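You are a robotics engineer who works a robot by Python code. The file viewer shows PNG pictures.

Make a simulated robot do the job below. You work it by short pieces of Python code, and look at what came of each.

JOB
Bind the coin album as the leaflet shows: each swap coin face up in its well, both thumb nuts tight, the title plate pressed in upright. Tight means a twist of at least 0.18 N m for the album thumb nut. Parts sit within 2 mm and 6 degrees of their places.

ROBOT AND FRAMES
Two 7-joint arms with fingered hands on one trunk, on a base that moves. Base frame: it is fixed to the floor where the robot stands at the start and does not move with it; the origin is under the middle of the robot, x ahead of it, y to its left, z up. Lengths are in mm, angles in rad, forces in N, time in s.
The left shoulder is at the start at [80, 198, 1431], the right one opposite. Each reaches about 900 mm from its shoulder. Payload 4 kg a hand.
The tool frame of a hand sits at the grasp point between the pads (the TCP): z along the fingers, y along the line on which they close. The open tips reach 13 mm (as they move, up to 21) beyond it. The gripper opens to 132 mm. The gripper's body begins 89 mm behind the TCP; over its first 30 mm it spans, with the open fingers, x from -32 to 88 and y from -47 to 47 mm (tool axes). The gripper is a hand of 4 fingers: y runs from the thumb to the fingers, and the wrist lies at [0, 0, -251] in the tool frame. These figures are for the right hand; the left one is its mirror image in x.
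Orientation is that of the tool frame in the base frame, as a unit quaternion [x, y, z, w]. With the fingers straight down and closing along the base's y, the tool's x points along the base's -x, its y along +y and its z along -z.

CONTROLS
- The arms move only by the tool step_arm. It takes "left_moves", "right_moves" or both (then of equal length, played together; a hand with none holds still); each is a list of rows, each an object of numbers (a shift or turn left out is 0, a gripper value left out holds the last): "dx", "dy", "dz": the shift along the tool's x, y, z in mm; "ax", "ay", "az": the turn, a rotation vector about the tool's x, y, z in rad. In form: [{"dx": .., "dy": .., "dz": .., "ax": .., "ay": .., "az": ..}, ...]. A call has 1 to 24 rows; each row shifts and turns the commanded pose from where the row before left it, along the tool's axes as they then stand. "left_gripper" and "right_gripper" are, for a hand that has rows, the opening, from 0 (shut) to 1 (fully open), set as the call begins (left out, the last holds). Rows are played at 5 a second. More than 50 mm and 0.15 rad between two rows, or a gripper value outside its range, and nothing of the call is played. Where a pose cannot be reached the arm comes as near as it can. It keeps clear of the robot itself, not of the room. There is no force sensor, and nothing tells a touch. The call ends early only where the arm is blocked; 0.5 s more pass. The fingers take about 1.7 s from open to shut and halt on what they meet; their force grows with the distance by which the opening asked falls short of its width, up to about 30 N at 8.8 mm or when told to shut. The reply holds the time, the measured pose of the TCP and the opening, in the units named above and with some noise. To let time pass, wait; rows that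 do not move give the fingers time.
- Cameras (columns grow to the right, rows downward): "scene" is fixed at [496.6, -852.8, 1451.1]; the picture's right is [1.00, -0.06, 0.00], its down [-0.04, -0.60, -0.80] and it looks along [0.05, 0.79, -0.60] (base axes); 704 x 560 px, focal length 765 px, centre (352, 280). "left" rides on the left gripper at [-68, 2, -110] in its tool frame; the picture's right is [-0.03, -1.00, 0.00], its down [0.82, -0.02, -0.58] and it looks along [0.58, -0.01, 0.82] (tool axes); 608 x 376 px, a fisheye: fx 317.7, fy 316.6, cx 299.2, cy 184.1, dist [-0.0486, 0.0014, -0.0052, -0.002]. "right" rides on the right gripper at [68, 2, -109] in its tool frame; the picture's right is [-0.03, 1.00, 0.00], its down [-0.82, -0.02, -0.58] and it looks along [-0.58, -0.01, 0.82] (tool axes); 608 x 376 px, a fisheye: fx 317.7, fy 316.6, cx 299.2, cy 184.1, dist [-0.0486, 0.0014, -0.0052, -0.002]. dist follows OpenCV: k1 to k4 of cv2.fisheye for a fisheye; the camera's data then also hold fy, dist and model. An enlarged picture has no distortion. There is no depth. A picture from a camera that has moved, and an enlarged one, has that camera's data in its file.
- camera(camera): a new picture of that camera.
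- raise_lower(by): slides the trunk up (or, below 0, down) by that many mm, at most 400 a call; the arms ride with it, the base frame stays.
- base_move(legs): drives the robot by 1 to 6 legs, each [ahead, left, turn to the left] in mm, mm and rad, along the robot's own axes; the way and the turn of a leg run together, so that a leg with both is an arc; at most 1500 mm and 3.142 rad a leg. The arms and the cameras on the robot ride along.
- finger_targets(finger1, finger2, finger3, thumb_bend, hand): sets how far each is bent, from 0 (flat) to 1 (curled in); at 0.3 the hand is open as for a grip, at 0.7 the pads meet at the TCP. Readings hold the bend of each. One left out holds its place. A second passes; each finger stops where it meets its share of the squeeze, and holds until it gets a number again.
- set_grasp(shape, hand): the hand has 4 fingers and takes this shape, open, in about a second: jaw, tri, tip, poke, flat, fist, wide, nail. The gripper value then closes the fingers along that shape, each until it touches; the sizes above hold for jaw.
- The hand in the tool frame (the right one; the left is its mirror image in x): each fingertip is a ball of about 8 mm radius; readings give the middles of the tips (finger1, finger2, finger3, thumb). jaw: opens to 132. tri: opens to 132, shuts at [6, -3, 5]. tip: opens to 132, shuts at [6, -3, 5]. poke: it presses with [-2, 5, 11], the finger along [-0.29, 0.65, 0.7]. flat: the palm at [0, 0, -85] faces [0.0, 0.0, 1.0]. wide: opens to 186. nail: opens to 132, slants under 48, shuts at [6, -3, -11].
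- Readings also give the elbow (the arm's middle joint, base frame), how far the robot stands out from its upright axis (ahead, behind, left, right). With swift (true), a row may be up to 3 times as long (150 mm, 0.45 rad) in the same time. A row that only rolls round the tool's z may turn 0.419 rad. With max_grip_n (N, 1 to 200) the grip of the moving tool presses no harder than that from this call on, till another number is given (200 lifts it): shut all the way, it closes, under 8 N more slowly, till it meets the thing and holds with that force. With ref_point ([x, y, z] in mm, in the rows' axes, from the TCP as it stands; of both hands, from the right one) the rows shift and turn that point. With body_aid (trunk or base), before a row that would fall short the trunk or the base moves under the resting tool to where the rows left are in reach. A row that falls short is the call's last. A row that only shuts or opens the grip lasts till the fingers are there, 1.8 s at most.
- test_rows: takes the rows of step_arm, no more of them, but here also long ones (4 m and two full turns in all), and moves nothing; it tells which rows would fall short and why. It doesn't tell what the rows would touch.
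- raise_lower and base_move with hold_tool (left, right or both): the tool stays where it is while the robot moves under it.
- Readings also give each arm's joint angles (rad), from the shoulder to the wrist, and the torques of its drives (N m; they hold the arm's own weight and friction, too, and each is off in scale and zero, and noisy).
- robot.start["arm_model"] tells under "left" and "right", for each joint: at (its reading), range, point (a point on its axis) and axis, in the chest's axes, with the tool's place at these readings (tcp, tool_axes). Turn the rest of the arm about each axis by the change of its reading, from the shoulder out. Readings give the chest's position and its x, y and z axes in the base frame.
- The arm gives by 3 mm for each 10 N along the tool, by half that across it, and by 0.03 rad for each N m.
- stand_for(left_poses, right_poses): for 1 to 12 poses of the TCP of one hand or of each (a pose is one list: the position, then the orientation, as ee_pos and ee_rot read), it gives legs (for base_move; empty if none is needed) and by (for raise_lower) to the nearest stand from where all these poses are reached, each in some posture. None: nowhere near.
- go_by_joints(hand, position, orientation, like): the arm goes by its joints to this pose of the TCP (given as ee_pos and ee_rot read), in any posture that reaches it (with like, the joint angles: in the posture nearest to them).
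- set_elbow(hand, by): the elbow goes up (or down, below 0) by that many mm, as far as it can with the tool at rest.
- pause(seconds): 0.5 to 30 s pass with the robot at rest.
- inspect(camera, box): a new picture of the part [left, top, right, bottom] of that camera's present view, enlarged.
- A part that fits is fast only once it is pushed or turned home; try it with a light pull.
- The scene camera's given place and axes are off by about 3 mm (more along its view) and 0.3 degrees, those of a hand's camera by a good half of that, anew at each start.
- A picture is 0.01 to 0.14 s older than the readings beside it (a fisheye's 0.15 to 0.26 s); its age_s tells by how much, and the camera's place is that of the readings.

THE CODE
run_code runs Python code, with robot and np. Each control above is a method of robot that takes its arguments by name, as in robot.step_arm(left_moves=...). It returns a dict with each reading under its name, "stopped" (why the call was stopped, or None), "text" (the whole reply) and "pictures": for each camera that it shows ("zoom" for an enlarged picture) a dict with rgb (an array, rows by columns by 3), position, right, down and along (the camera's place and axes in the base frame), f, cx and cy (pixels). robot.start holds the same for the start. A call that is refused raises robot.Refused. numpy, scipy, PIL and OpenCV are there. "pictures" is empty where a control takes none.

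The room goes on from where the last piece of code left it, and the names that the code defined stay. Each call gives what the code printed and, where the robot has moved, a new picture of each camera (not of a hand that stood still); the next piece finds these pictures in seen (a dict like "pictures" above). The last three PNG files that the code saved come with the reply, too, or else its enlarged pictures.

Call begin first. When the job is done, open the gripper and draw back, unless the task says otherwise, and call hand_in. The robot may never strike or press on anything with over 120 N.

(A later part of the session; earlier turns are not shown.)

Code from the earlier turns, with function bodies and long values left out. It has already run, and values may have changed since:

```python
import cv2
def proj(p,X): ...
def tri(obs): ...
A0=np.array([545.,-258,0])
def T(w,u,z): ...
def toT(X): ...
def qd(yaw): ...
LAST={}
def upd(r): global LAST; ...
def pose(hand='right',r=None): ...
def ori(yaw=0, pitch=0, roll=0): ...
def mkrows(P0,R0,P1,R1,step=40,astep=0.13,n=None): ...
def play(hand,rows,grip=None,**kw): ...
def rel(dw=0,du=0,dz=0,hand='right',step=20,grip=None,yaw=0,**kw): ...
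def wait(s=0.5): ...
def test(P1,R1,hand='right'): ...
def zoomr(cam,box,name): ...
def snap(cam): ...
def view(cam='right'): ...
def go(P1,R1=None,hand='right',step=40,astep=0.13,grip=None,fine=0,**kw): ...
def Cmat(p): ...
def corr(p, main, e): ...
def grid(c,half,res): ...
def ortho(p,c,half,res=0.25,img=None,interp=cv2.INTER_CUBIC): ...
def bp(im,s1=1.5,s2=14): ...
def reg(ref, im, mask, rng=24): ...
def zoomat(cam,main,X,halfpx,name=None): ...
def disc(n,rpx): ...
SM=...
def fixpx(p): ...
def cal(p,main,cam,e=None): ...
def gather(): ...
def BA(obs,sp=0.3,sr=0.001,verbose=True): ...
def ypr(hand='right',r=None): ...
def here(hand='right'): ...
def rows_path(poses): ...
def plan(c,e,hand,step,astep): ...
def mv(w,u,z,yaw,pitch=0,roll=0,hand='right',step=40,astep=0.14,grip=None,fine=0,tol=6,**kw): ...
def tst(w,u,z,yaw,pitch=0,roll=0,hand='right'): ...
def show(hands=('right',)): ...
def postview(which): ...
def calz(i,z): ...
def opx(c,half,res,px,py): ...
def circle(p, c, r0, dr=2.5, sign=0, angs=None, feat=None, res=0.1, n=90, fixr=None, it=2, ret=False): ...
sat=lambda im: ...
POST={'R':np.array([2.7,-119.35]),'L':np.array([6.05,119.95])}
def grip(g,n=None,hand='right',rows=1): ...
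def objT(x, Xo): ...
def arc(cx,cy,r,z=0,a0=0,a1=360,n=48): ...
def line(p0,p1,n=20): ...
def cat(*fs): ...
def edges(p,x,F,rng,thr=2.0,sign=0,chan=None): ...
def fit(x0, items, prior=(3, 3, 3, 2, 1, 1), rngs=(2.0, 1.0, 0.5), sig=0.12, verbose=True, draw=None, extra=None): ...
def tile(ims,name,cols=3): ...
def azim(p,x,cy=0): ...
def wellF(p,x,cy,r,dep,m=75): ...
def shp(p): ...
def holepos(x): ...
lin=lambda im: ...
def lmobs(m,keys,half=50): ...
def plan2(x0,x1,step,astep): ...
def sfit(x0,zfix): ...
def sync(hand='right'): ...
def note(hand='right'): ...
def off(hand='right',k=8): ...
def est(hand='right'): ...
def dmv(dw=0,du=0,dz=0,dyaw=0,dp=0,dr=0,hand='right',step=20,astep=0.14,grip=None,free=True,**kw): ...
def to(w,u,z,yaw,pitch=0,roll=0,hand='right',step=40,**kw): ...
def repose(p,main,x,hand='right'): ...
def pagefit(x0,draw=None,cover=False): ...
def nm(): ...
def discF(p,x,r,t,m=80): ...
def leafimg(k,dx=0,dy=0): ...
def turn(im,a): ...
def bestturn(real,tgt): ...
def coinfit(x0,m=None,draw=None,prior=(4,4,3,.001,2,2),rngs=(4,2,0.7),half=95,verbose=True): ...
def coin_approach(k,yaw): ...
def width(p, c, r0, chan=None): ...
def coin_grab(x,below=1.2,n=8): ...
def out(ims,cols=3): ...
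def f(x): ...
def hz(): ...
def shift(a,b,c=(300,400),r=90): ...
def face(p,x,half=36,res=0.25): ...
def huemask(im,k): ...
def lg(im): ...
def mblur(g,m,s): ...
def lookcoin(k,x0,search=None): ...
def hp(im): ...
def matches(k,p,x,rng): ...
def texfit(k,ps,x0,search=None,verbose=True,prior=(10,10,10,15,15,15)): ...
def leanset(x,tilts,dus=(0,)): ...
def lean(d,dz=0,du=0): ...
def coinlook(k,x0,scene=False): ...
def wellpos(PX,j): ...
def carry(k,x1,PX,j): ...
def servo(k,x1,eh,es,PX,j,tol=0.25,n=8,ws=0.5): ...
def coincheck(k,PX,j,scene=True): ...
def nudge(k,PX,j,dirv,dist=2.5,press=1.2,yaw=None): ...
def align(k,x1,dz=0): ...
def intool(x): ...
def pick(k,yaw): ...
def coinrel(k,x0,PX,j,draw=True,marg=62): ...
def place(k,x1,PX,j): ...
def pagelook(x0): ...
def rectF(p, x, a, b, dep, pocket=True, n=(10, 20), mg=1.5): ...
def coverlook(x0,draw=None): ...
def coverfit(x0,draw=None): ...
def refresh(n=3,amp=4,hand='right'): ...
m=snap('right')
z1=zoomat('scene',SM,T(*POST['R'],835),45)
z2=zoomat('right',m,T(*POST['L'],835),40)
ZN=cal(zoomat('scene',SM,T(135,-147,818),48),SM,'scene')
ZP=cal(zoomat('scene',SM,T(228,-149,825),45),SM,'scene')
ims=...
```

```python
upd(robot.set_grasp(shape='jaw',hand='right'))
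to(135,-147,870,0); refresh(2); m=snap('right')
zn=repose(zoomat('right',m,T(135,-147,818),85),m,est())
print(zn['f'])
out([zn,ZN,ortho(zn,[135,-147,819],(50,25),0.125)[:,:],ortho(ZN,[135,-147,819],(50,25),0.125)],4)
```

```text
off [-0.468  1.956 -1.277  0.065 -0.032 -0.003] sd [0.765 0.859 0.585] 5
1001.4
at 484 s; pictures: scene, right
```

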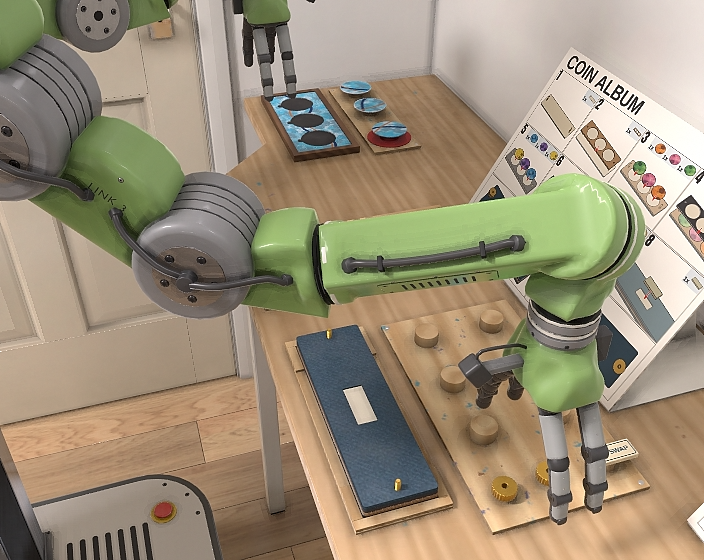

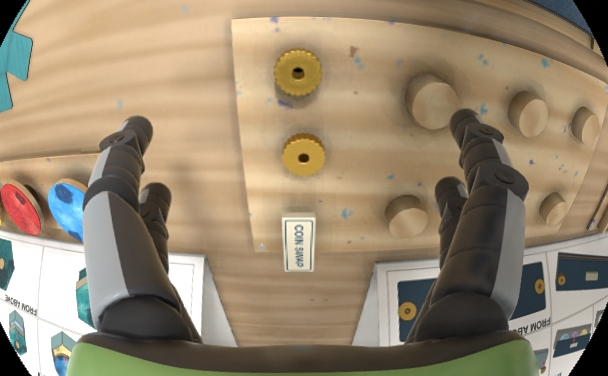

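View /workdir/runs/start0/o057.png

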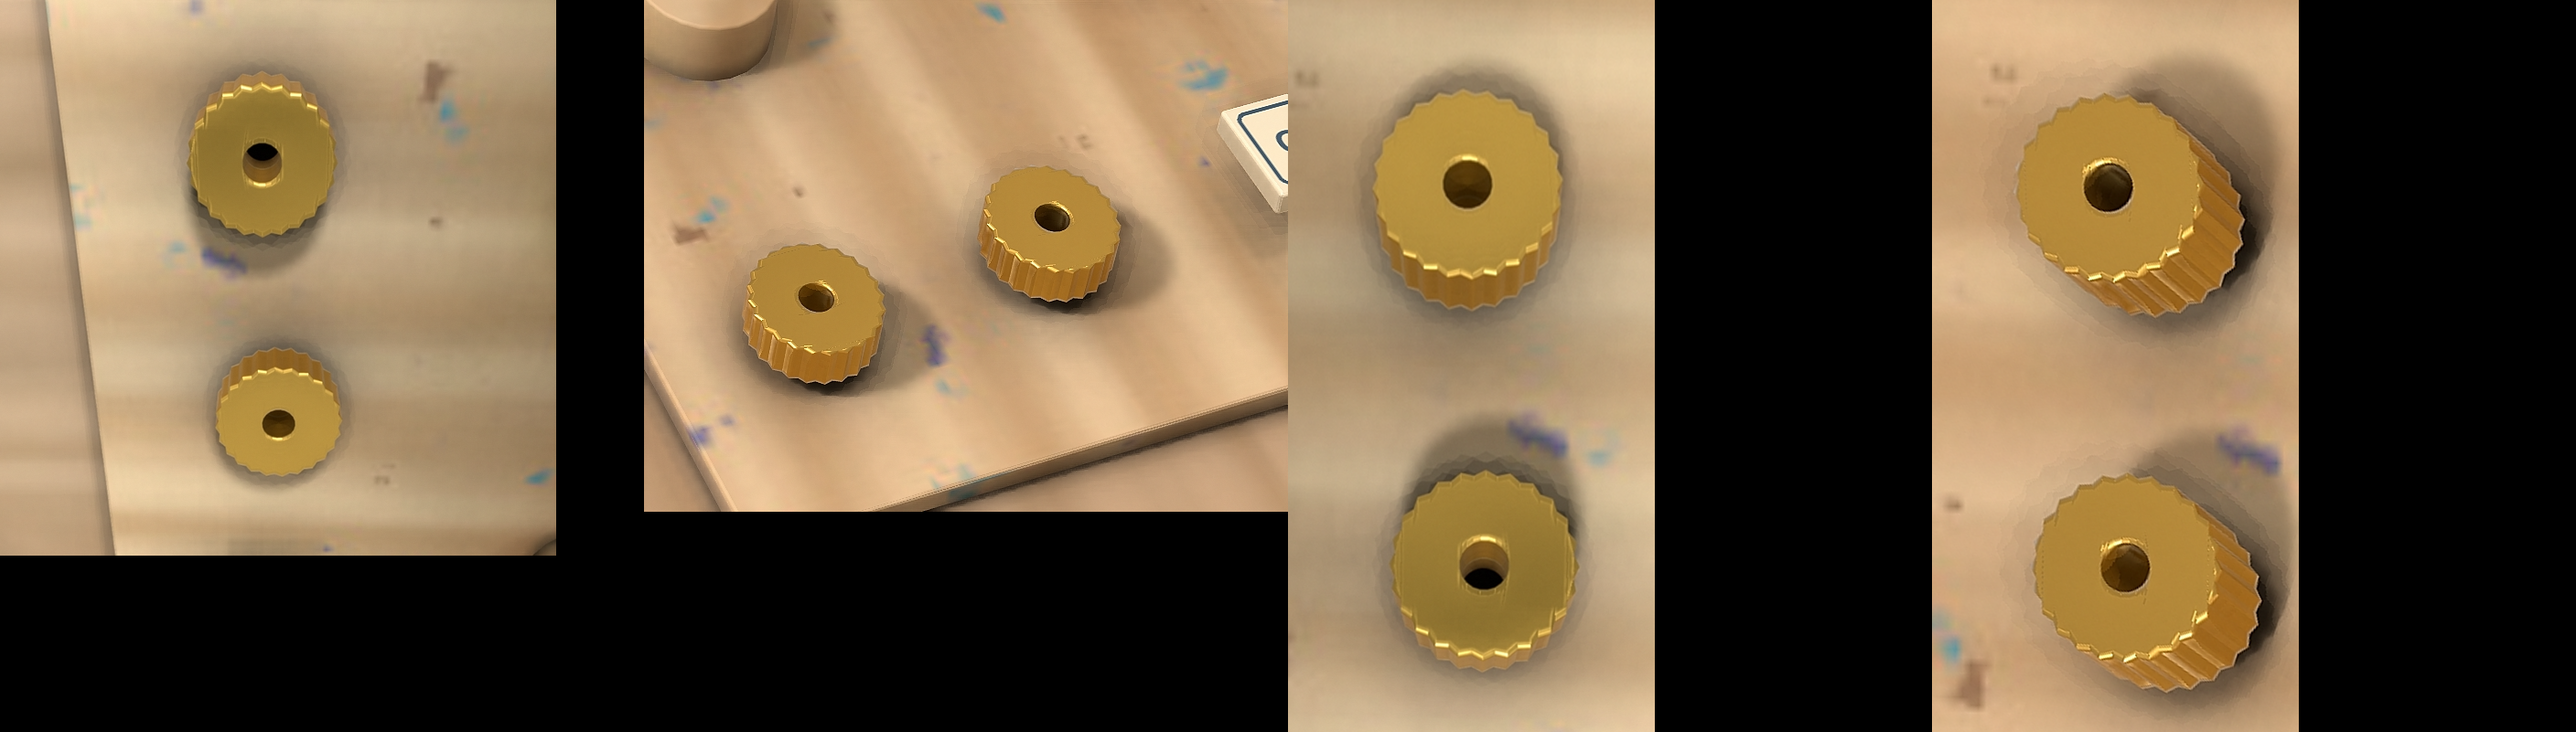

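```python
def nutF(p,x,r,h,m=85):
    a=azim(p,x); return cat(arc(0,0,r,-h,a-m,a+m,72),arc(0,0,r,0,a+180-m,a+180+m,72))
def topF(p,x,r): 
    a=azim(p,x); return arc(0,0,r,0,a-70,a+70,60)
NUT={}
for k,c in (('A',(107.3,-151.5)),('B',(159.6,-149.3))):
    c1=circle(zn,[*c,819],3.3,2,+1); c2=circle(ZN,[*c,819],3.3,2,+1)
    X,er=tri([(zn,*proj(zn,T(*c1[:3]))),(ZN,*proj(ZN,T(*c2[:3])))]); print(k,toT(X),er,c1[3:],c2[3:])
    x0=np.array([*toT(X),0,0,0])
    x=fit(x0,[(zn,lambda s:nutF(zn,x0,s[0],s[1]),dict(chan=lin,sign=1)),(ZN,lambda s:nutF(ZN,x0,s[0],s[1]),dict(chan=lin,sign=1))],prior=(2,2,2,.001,.001,.001),extra=[12.4,9.5],rngs=(2,1.2,1.0),sig=0.3,draw='nut%s.png'%k)
    NUT[k]=x[:3].copy()
```

```text
A [ 107.478 -148.696  819.37 ] [0.21, 0.21] [3.349 0.04 ] [3.304 0.056]
fit [ 107.636 -148.497  819.259    0.      -0.      -0.      12.423    8.903] n [139, 143] med [0.34, 0.19]
B [ 160.336 -146.502  817.634] [0.29, 0.29] [3.307 0.035] [3.429 0.396]
fit [ 159.267 -146.451  819.59     0.       0.       0.      12.439    8.577] n [140, 144] med [0.2, 0.2]
at 484 s; pictures: nutA.png, nutB.png
```

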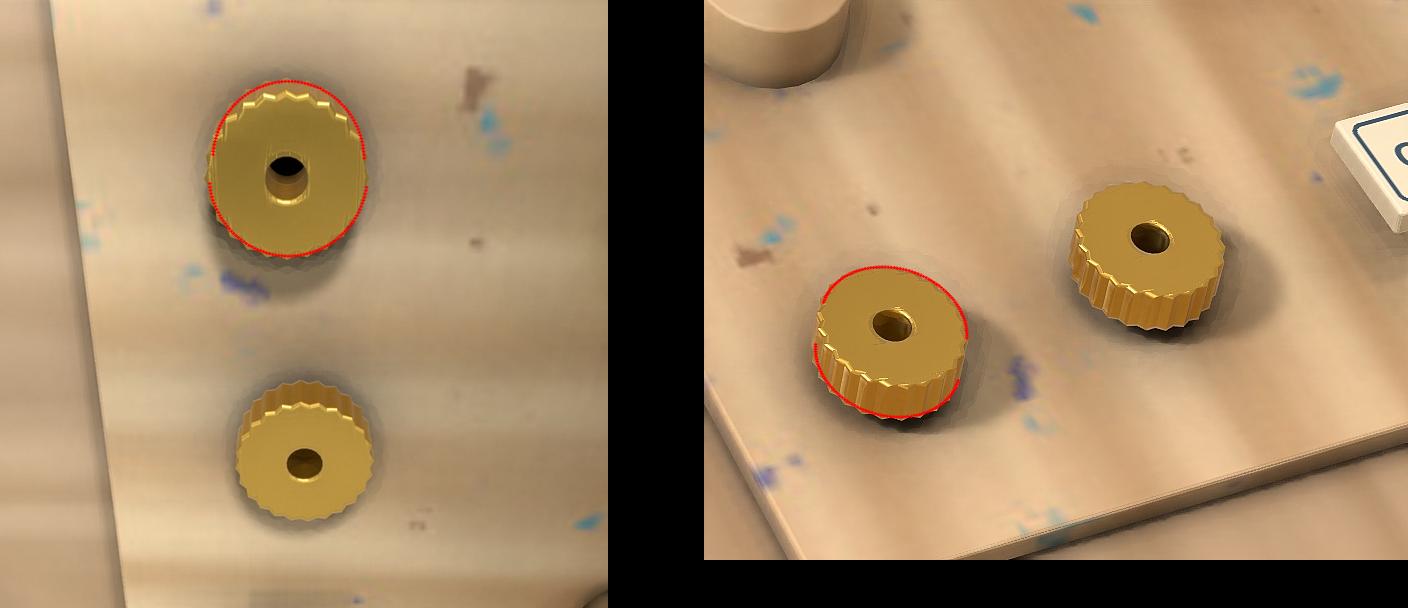

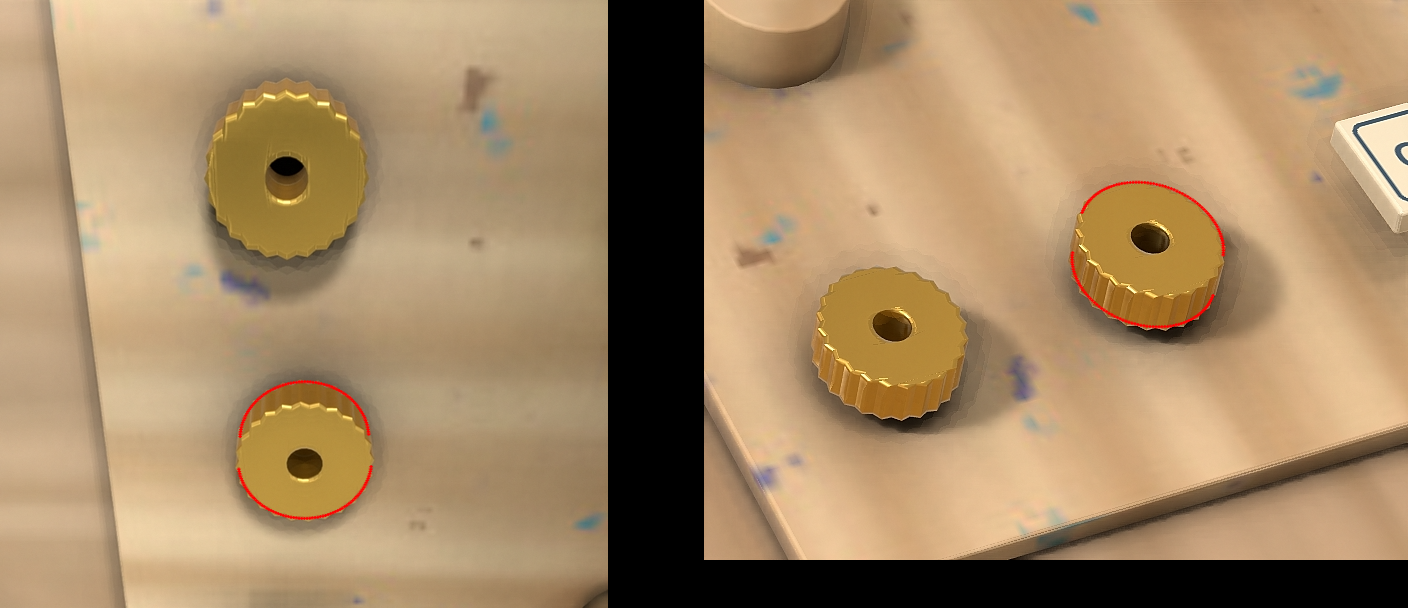

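```python
NR,NH,NHOLE=12.43,8.8,3.33
def nutlook(x0,draw=None,prior=(3,3,2,.001,.001,.001),half=45):
    m=snap('right'); x0=np.array(list(x0[:3])+[0,0,0],float); p=repose(zoomat('right',m,T(*x0[:3]),half),m,est())
    x=fit(x0,[(p,nutF(p,x0,NR,NH),dict(chan=lin,sign=1))],prior=prior,rngs=(3,1.5,1.0),sig=0.3,draw=draw,verbose=False)
    print('nut',x[:3],'in tool',intool(x)); return x,p
c=NUT['A']; to(c[0],c[1],860,0,grip=24/132); to(c[0],c[1],842,0,step=8); wait()
x,p=nutlook(c,nm(),prior=(3,3,.5,.001,.001,.001)); print(LAST['right_fingertips'])
```

```text
nut [ 107.619 -149.161  819.785] in tool [-0.097 -0.676 22.215]
[[18.3, 19.3, 4.5], [-18.2, 19.6, 5.7], [-17.9, -18.7, 4.8], [18.2, -20.1, 5.0]]
at 487 s; pictures: scene, right, o058.png
```

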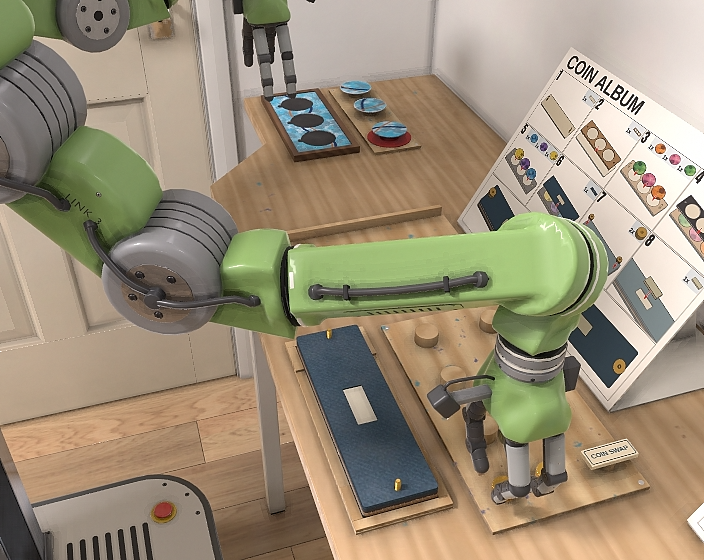

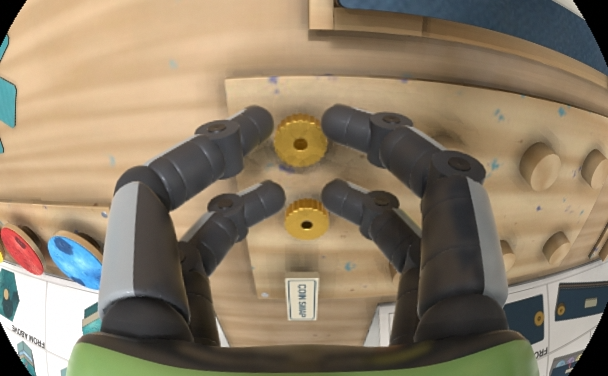

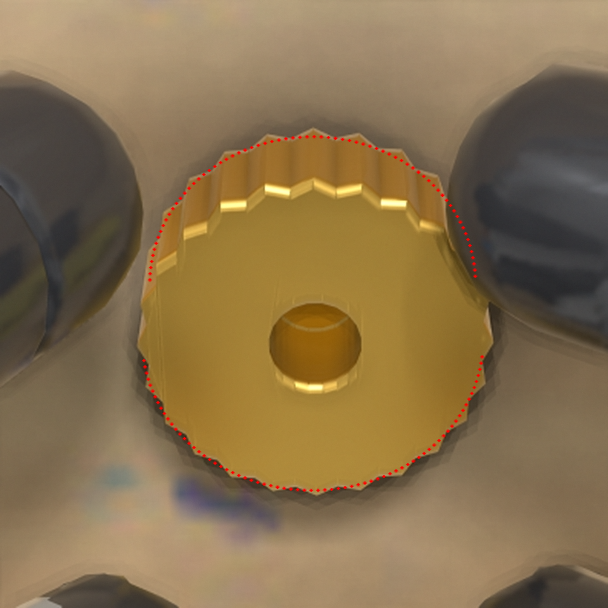

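```python
e=est(); o=toT(A0+ori(e[3],0,0).apply([0.5,0,2.4])); t=x[:3]-o; dmv(*(t-e[:3]),step=6); wait()
x,p0=nutlook(x,prior=(3,3,.5,.001,.001,.001))
grip(10/132); print(LAST['right_gripper_width'],LAST['right_fingertips'])
grip(0,12); wait(1); print(LAST['right_gripper_width'],LAST['right_fingertips'],LAST['right_bend'])
m=snap('right'); p1=zoomat('right',m,T(*x[:3]),60)
out([p0,p1,zoomat('scene',SM,T(*x[:3]),45)])
```

```text
nut [ 107.1   -148.668  820.581] in tool [1.005 0.581 1.643]
10.1 [[18.2, 13.0, 5.3], [-18.1, 12.7, 4.5], [-17.2, -12.6, 5.0], [17.9, -13.1, 5.1]]
0.0 [[18.1, 3.2, 4.8], [-18.1, 2.9, 4.9], [-17.7, -4.1, 4.9], [19.0, -4.1, 5.7]] [0.72, 0.72, 0.72, 0.7]
at 492 s; pictures: scene, right
```

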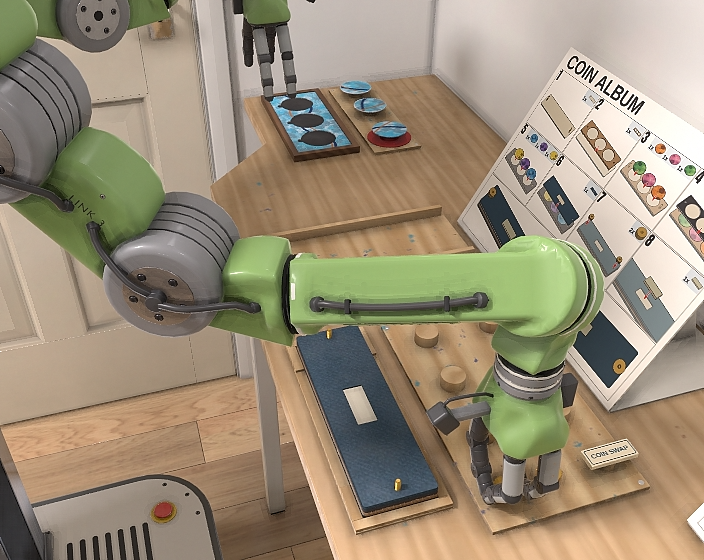

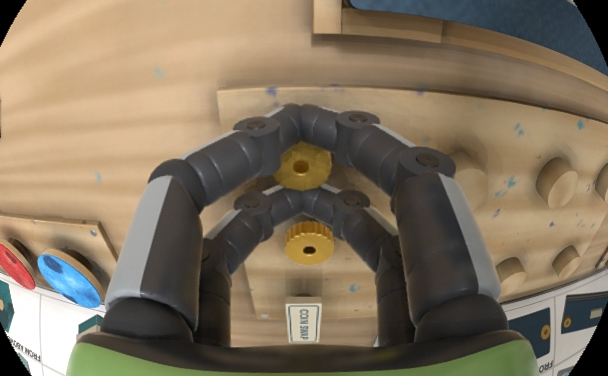

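View /workdir/runs/start0/o059.png

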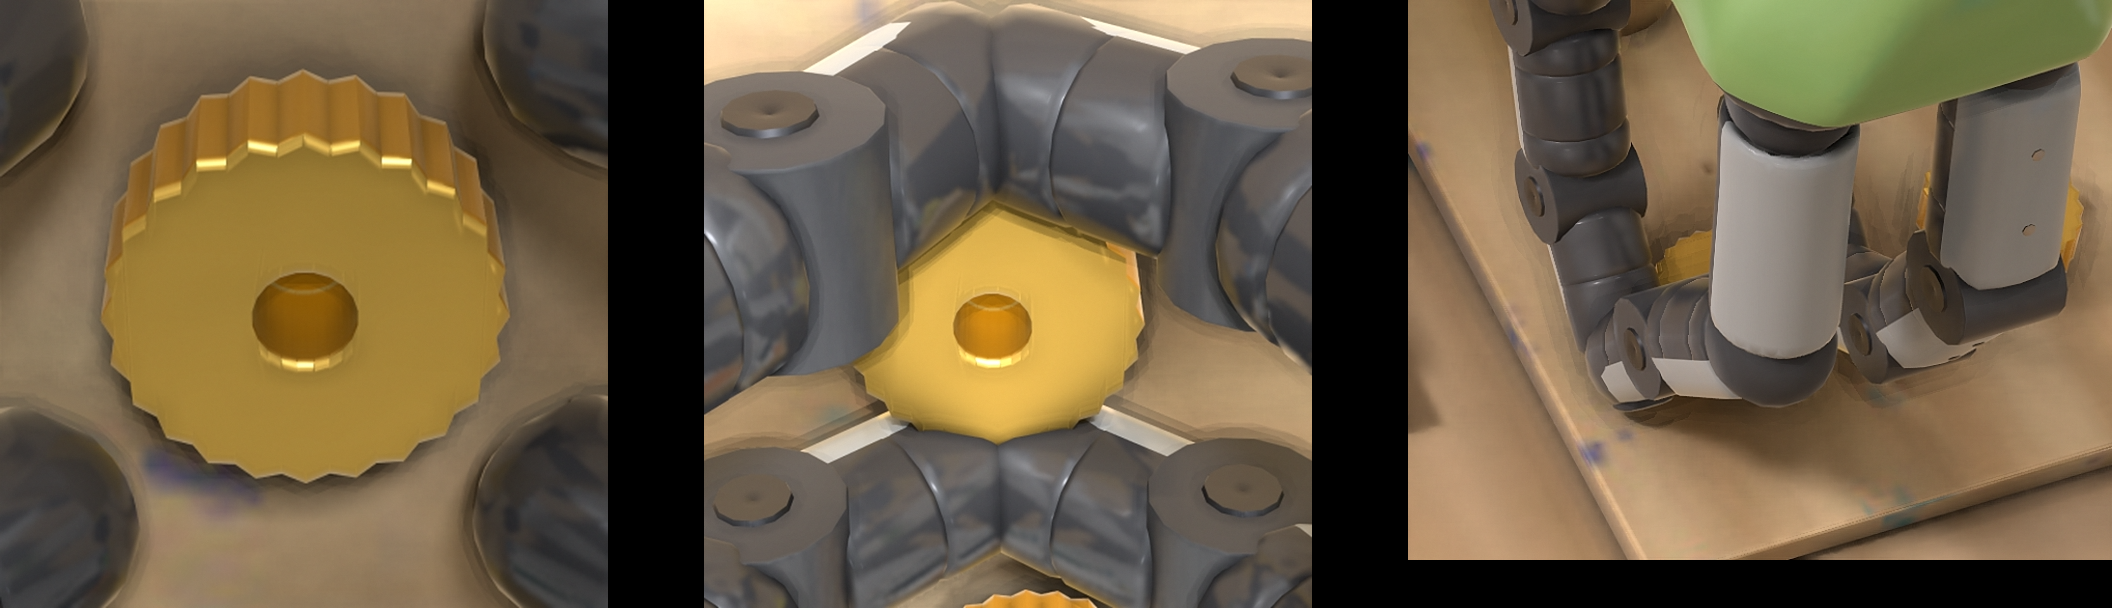

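```python
NB=[255,120,345,210]
def nz(): return robot.inspect(camera='right',box=NB)['pictures']['zoom']
n0=nz(); dmv(0,0,4,step=2); wait(); n1=nz(); dmv(0,0,36,step=8); wait(1); n2=nz(); print(LAST['right_fingertips'])
e=est()
out([n0,n1,n2,zoomat('scene',SM,T(e[0],e[1],e[2]-5),45)],2)
```

```text
[[17.8, 3.2, 5.4], [-19.2, 3.0, 5.3], [-17.7, -4.1, 4.9], [18.7, -2.9, 5.1]]
at 496 s; pictures: scene, right, o060.png
```

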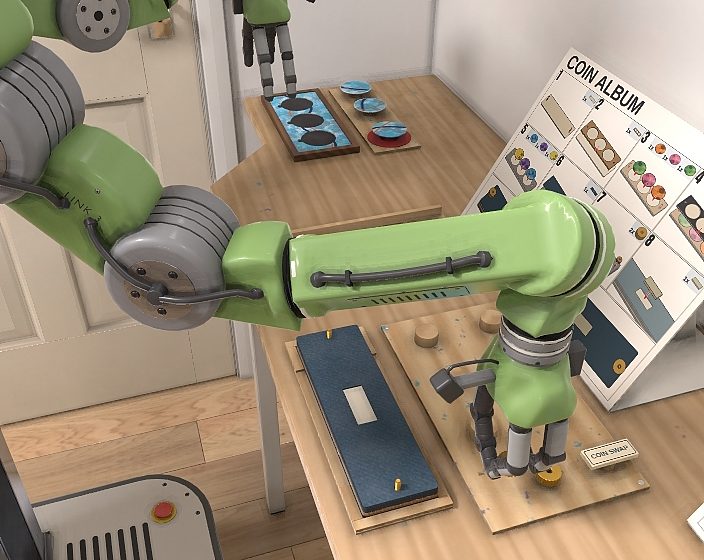

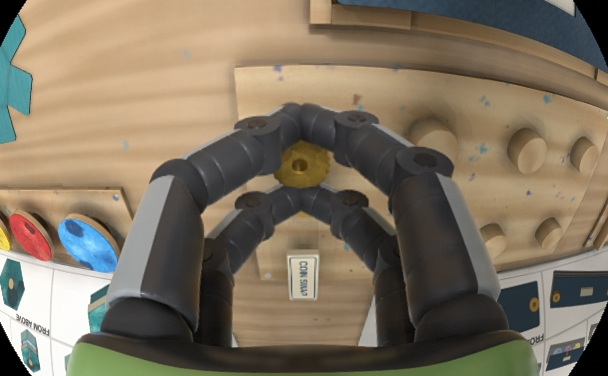

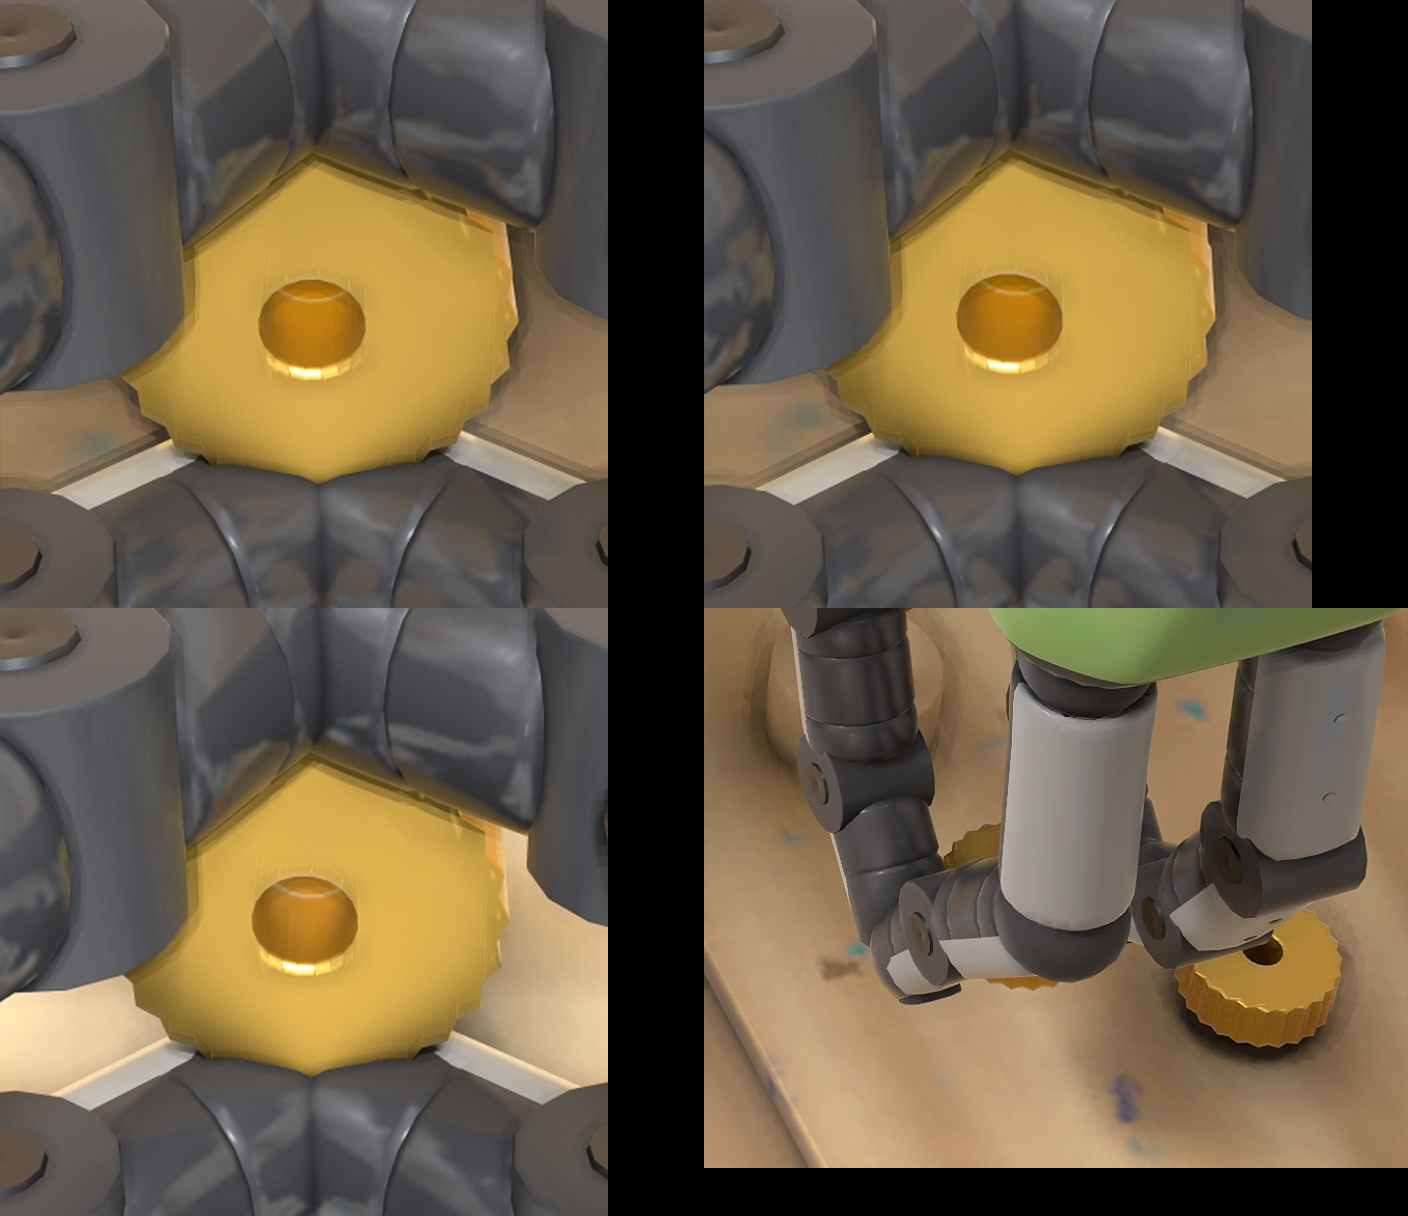

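```python
def nutheld(x0=None,draw=None,verbose=True):
    # pose of the held nut from its hole and the visible teeth; returns tool-frame position and tilt
    m=snap('right'); z=nz(); xe=np.array([0,0,900.,0,0,0]); p=repose(z,m,xe)
    x0=np.array([-0.5,0,897,0,0,0.]) if x0 is None else x0
    a=azim(p,x0); hole=cat(arc(0,0,NHOLE,0,a+45,a+135,20),arc(0,0,NHOLE,0,a-135,a-45,20),arc(0,0,NHOLE,0,a-40,a+40,16))
    x=fit(x0,[(p,hole,{})],prior=(3,3,0.001,.001,.001,.001),rngs=(1.6,0.8,0.4),verbose=False)
    rim=cat(arc(0,0,NR,0,255,315,40),arc(0,0,NR,0,60,105,30))
    x=fit(x,[(p,hole,{}),(p,cat(arc(0,0,NR,0,45,105,45),arc(0,0,NR,0,-62,-45,14)),dict(chan=lin,sign=1))],prior=(3,3,3,.001,.001,.001),rngs=(1.0,0.8),sig=0.2,verbose=False,draw=draw)
    d=ori(0).inv().apply(T(*x[:3])-T(*xe[:3]))
    if verbose: print('nut in tool',d)
    return d,x,p
d,xh,p=nutheld(draw=nm()); wait(3); d,xh,p=nutheld(xh)
```

```text
nut in tool [ 1.793 -0.702  0.116]
nut in tool [ 1.93  -0.55  -0.021]
at 499 s; pictures: scene, o061.png
```

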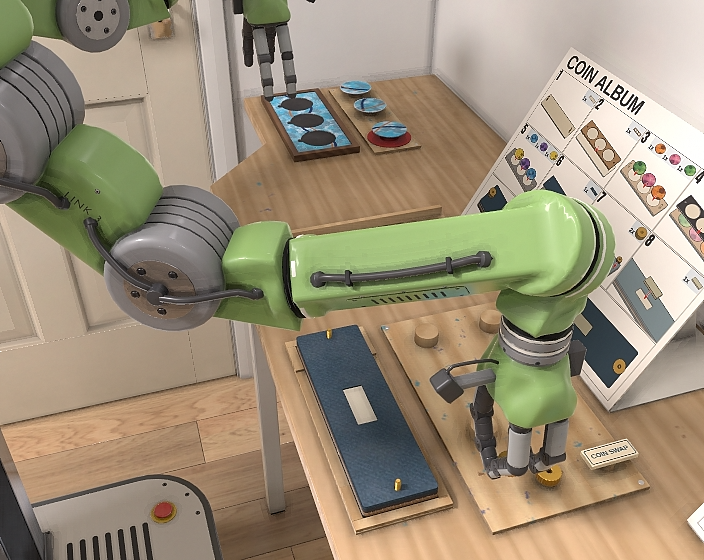

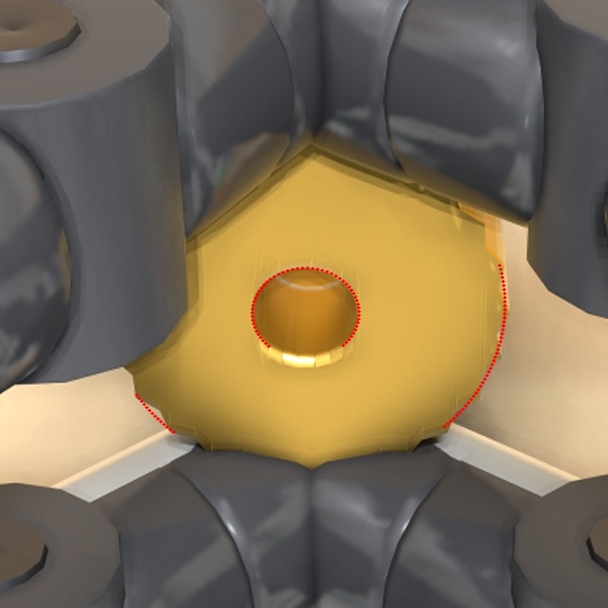

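```python
dmv(0,0,12)
to(POST['R'][0],POST['R'][1],872,100,step=20); to(POST['R'][0],POST['R'][1],860,155.7,step=10); refresh(3); show(); print(LAST.get("right joints allow a turn about the tool's z of"))
e=est(); zs_=cal(zoomat('scene',SM,T(e[0],e[1],e[2]-10),45),SM,'scene')
d,xh,p=nutheld(xh)
out([zs_,p])
```

```text
off [-0.995  1.863 -1.466 -0.14   0.051  0.188] sd [0.607 0.579 0.41 ] 7
right T [   3.222 -118.556  860.2  ] ypr [155.559   0.134   0.219] w 0.0 q [ 0.496 -0.428  0.956  1.26   2.34   2.236 -2.438] tq [ 1.1   6.82 11.09  6.96  0.06 -0.12 -0.26]
None
nut in tool [ 3.105 -0.56  -0.567]
at 509 s; pictures: scene, right, o062.png
```

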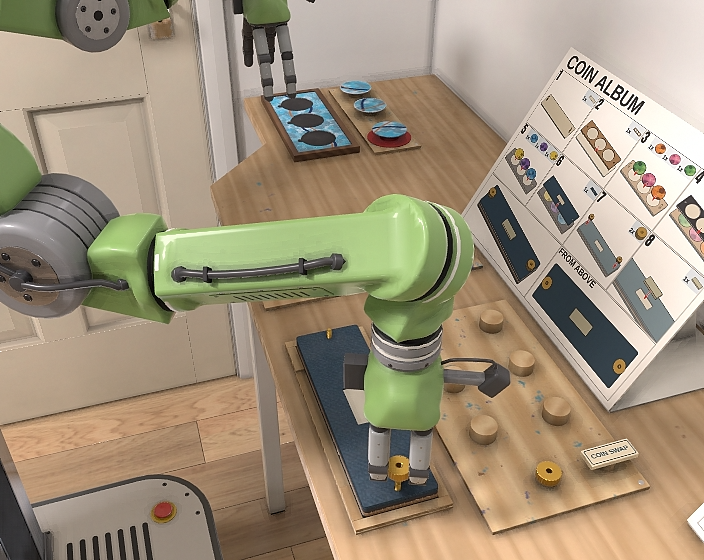

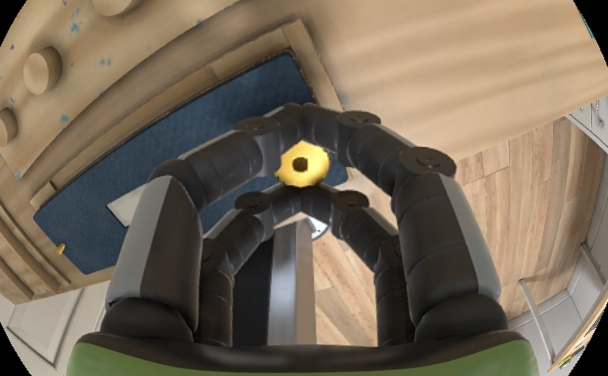

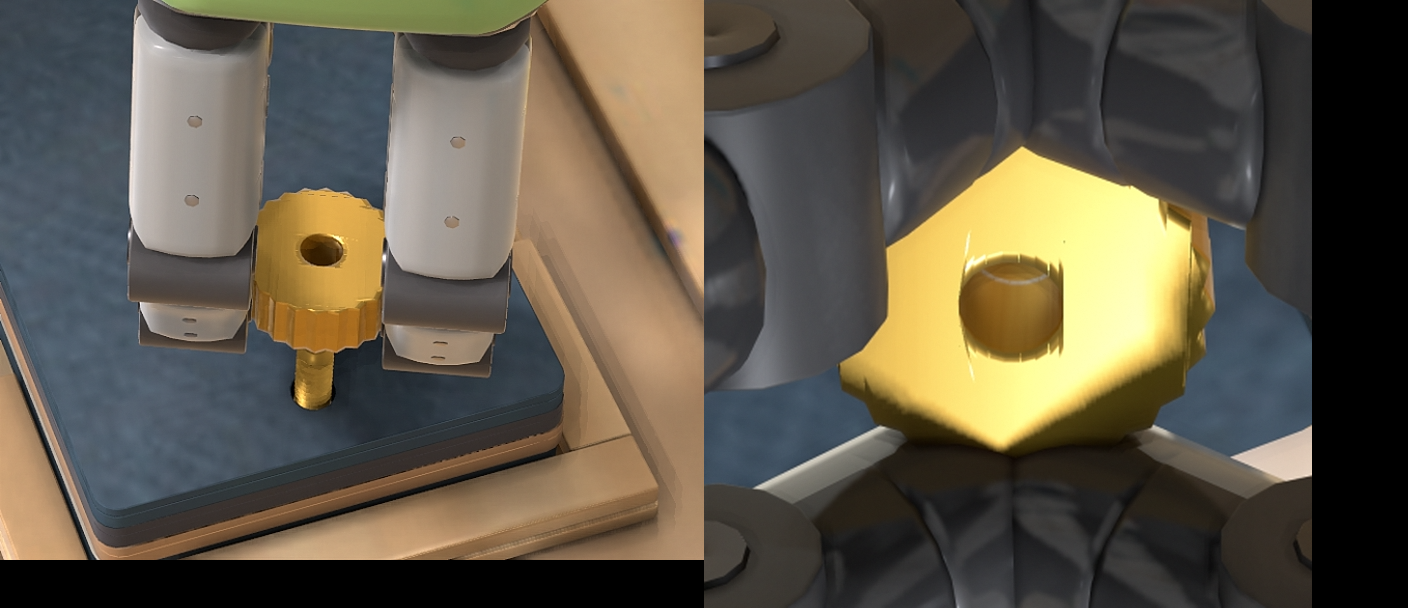

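```python
def nuttri(zguess,draw=True):
    e=est(); m=snap('right'); ph=repose(nz(),m,e); ps=cal(zoomat('scene',SM,T(e[0],e[1],e[2]-8),45),SM,'scene')
    x0=np.array([e[0],e[1],e[2]-zguess,0,0,0])
    xs=fit(x0,[(ps,cat(arc(0,0,NR,0,azim(ps,x0)+180-42,azim(ps,x0)+180+42,60),arc(0,0,NR,-NH,azim(ps,x0)-42,azim(ps,x0)+42,60)),dict(chan=lambda im:im[...,0]-im[...,2],sign=-1)),(ps,arc(0,0,NHOLE,0,n=30),dict(sign=1))],prior=(3,3,.001,.001,.001,.001),rngs=(2.5,1.2,0.8),sig=0.2,verbose=False)
    xh=fit(x0,[(ph,arc(0,0,NHOLE,0,n=48),{})],prior=(3,3,.001,.001,.001,.001),rngs=(2.0,1.0,0.5),verbose=False)
    X,er=tri([(ps,*proj(ps,T(*xs[:3]))),(ph,*proj(ph,T(*xh[:3])))]); X=toT(X)
    print('scene',xs[:3],'hand',xh[:3],'tri',X,er,'in tool',intool(X),'est',e[:3])
    ims=[]
    for p,x,F in ((ps,xs,cat(arc(0,0,NR,0,n=60),arc(0,0,NHOLE,0,n=20),arc(0,0,NR,-NH,azim(ps,x0)-60,azim(ps,x0)+60,20))),(ph,xh,cat(arc(0,0,NR,0,n=60),arc(0,0,NHOLE,0,n=30)))):
        im=p['rgb'].copy()
        for q in proj(p,objT(x,F[0])): cv2.circle(im,(int(round(q[0]*16)),int(round(q[1]*16))),16,(255,0,0),-1,cv2.LINE_AA,4)
        ims.append(im)
    return X,xs,xh,ims
X,xs,xh_,ims=nuttri(3.3); print('err',X[:2]-POST['R']); out(ims)
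```

```text
scene [   3.157 -118.239  856.471] hand [   2.648 -118.773  856.471] tri [   2.957 -118.857  857.144] [0.1, 0.1] in tool [-0.276 -0.615  2.625] est [   2.953 -119.52   859.771]
err [0.257 0.493]
at 509 s; pictures: o063.png
```

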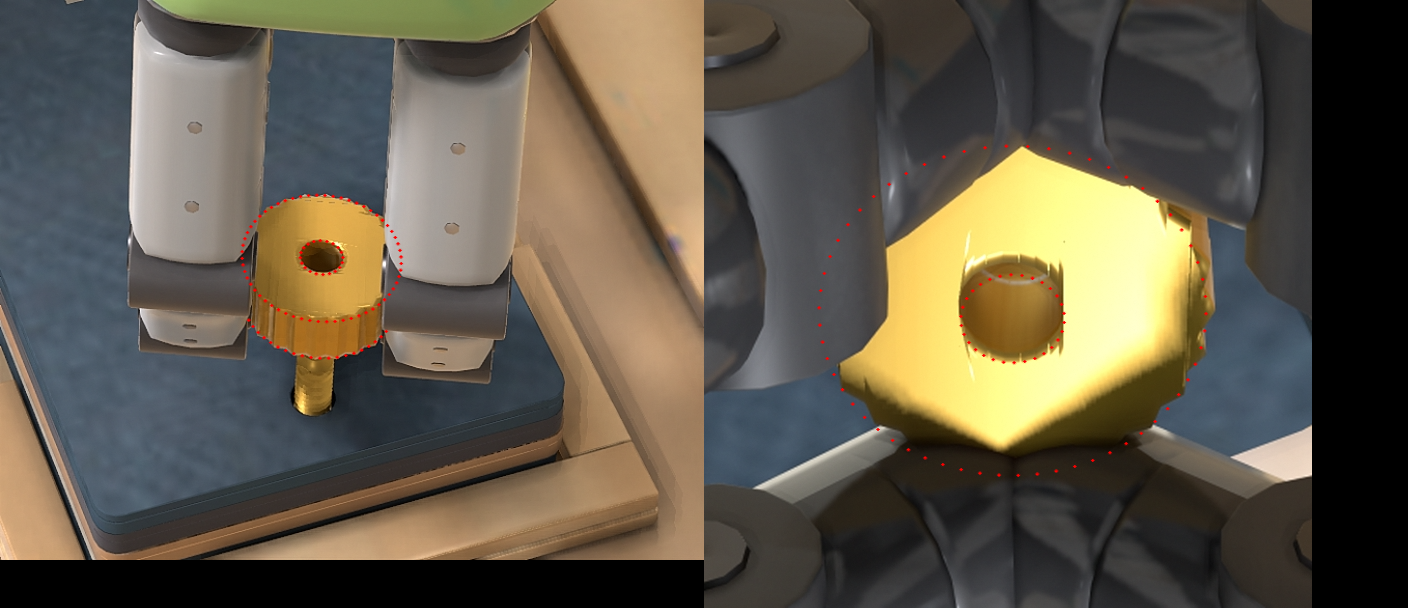

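```python
def tq(n=4):
    a=[]
    for i in range(n): wait(0.5); a.append(LAST['right_joint torques'])
    return np.mean(a,0)
dmv(-0.2,-0.4,848.5-est()[2],step=3); wait()
X,xs,xh_,ims=nuttri(3.0); print('err',X[:2]-POST['R'])
t0=tq(); print(t0); hs=[nz()]
for i in range(4):
    dmv(0,0,-1.5,step=0.75,free=False); t=tq(); print(round(est()[2],1),here(),t-t0); hs.append(nz())
e=est(); out(hs+[zoomat('scene',SM,T(e[0],e[1],e[2]-8),45)],3)
```

```text
scene [   2.396 -118.832  845.475] hand [   2.873 -119.182  845.475] tri [   2.554 -118.89   845.19 ] [0.24, 0.24] in tool [-0.622 -0.761  3.28 ] est [   2.805 -119.825  848.475]
err [-0.146  0.46 ]
[ 1.058  6.763 11.227  6.76  -0.028 -0.045 -0.315]
847.0 [   3.063 -119.549  847.1  ] [-0.05  -0.095  0.173  0.018 -0.053  0.015 -0.013]
845.5 [   2.967 -119.523  846.1  ] [-0.193  0.072  0.305  0.117  0.057 -0.017  0.01 ]
844.0 [   3.445 -120.063  845.   ] [-0.1   -0.772 -0.655 -0.647  0.05   0.125  0.025]
842.5 [   3.923 -120.603  843.8  ] [-0.048 -0.995 -0.75  -0.598 -0.062 -0.005  0.005]
at 525 s; pictures: scene, right
```

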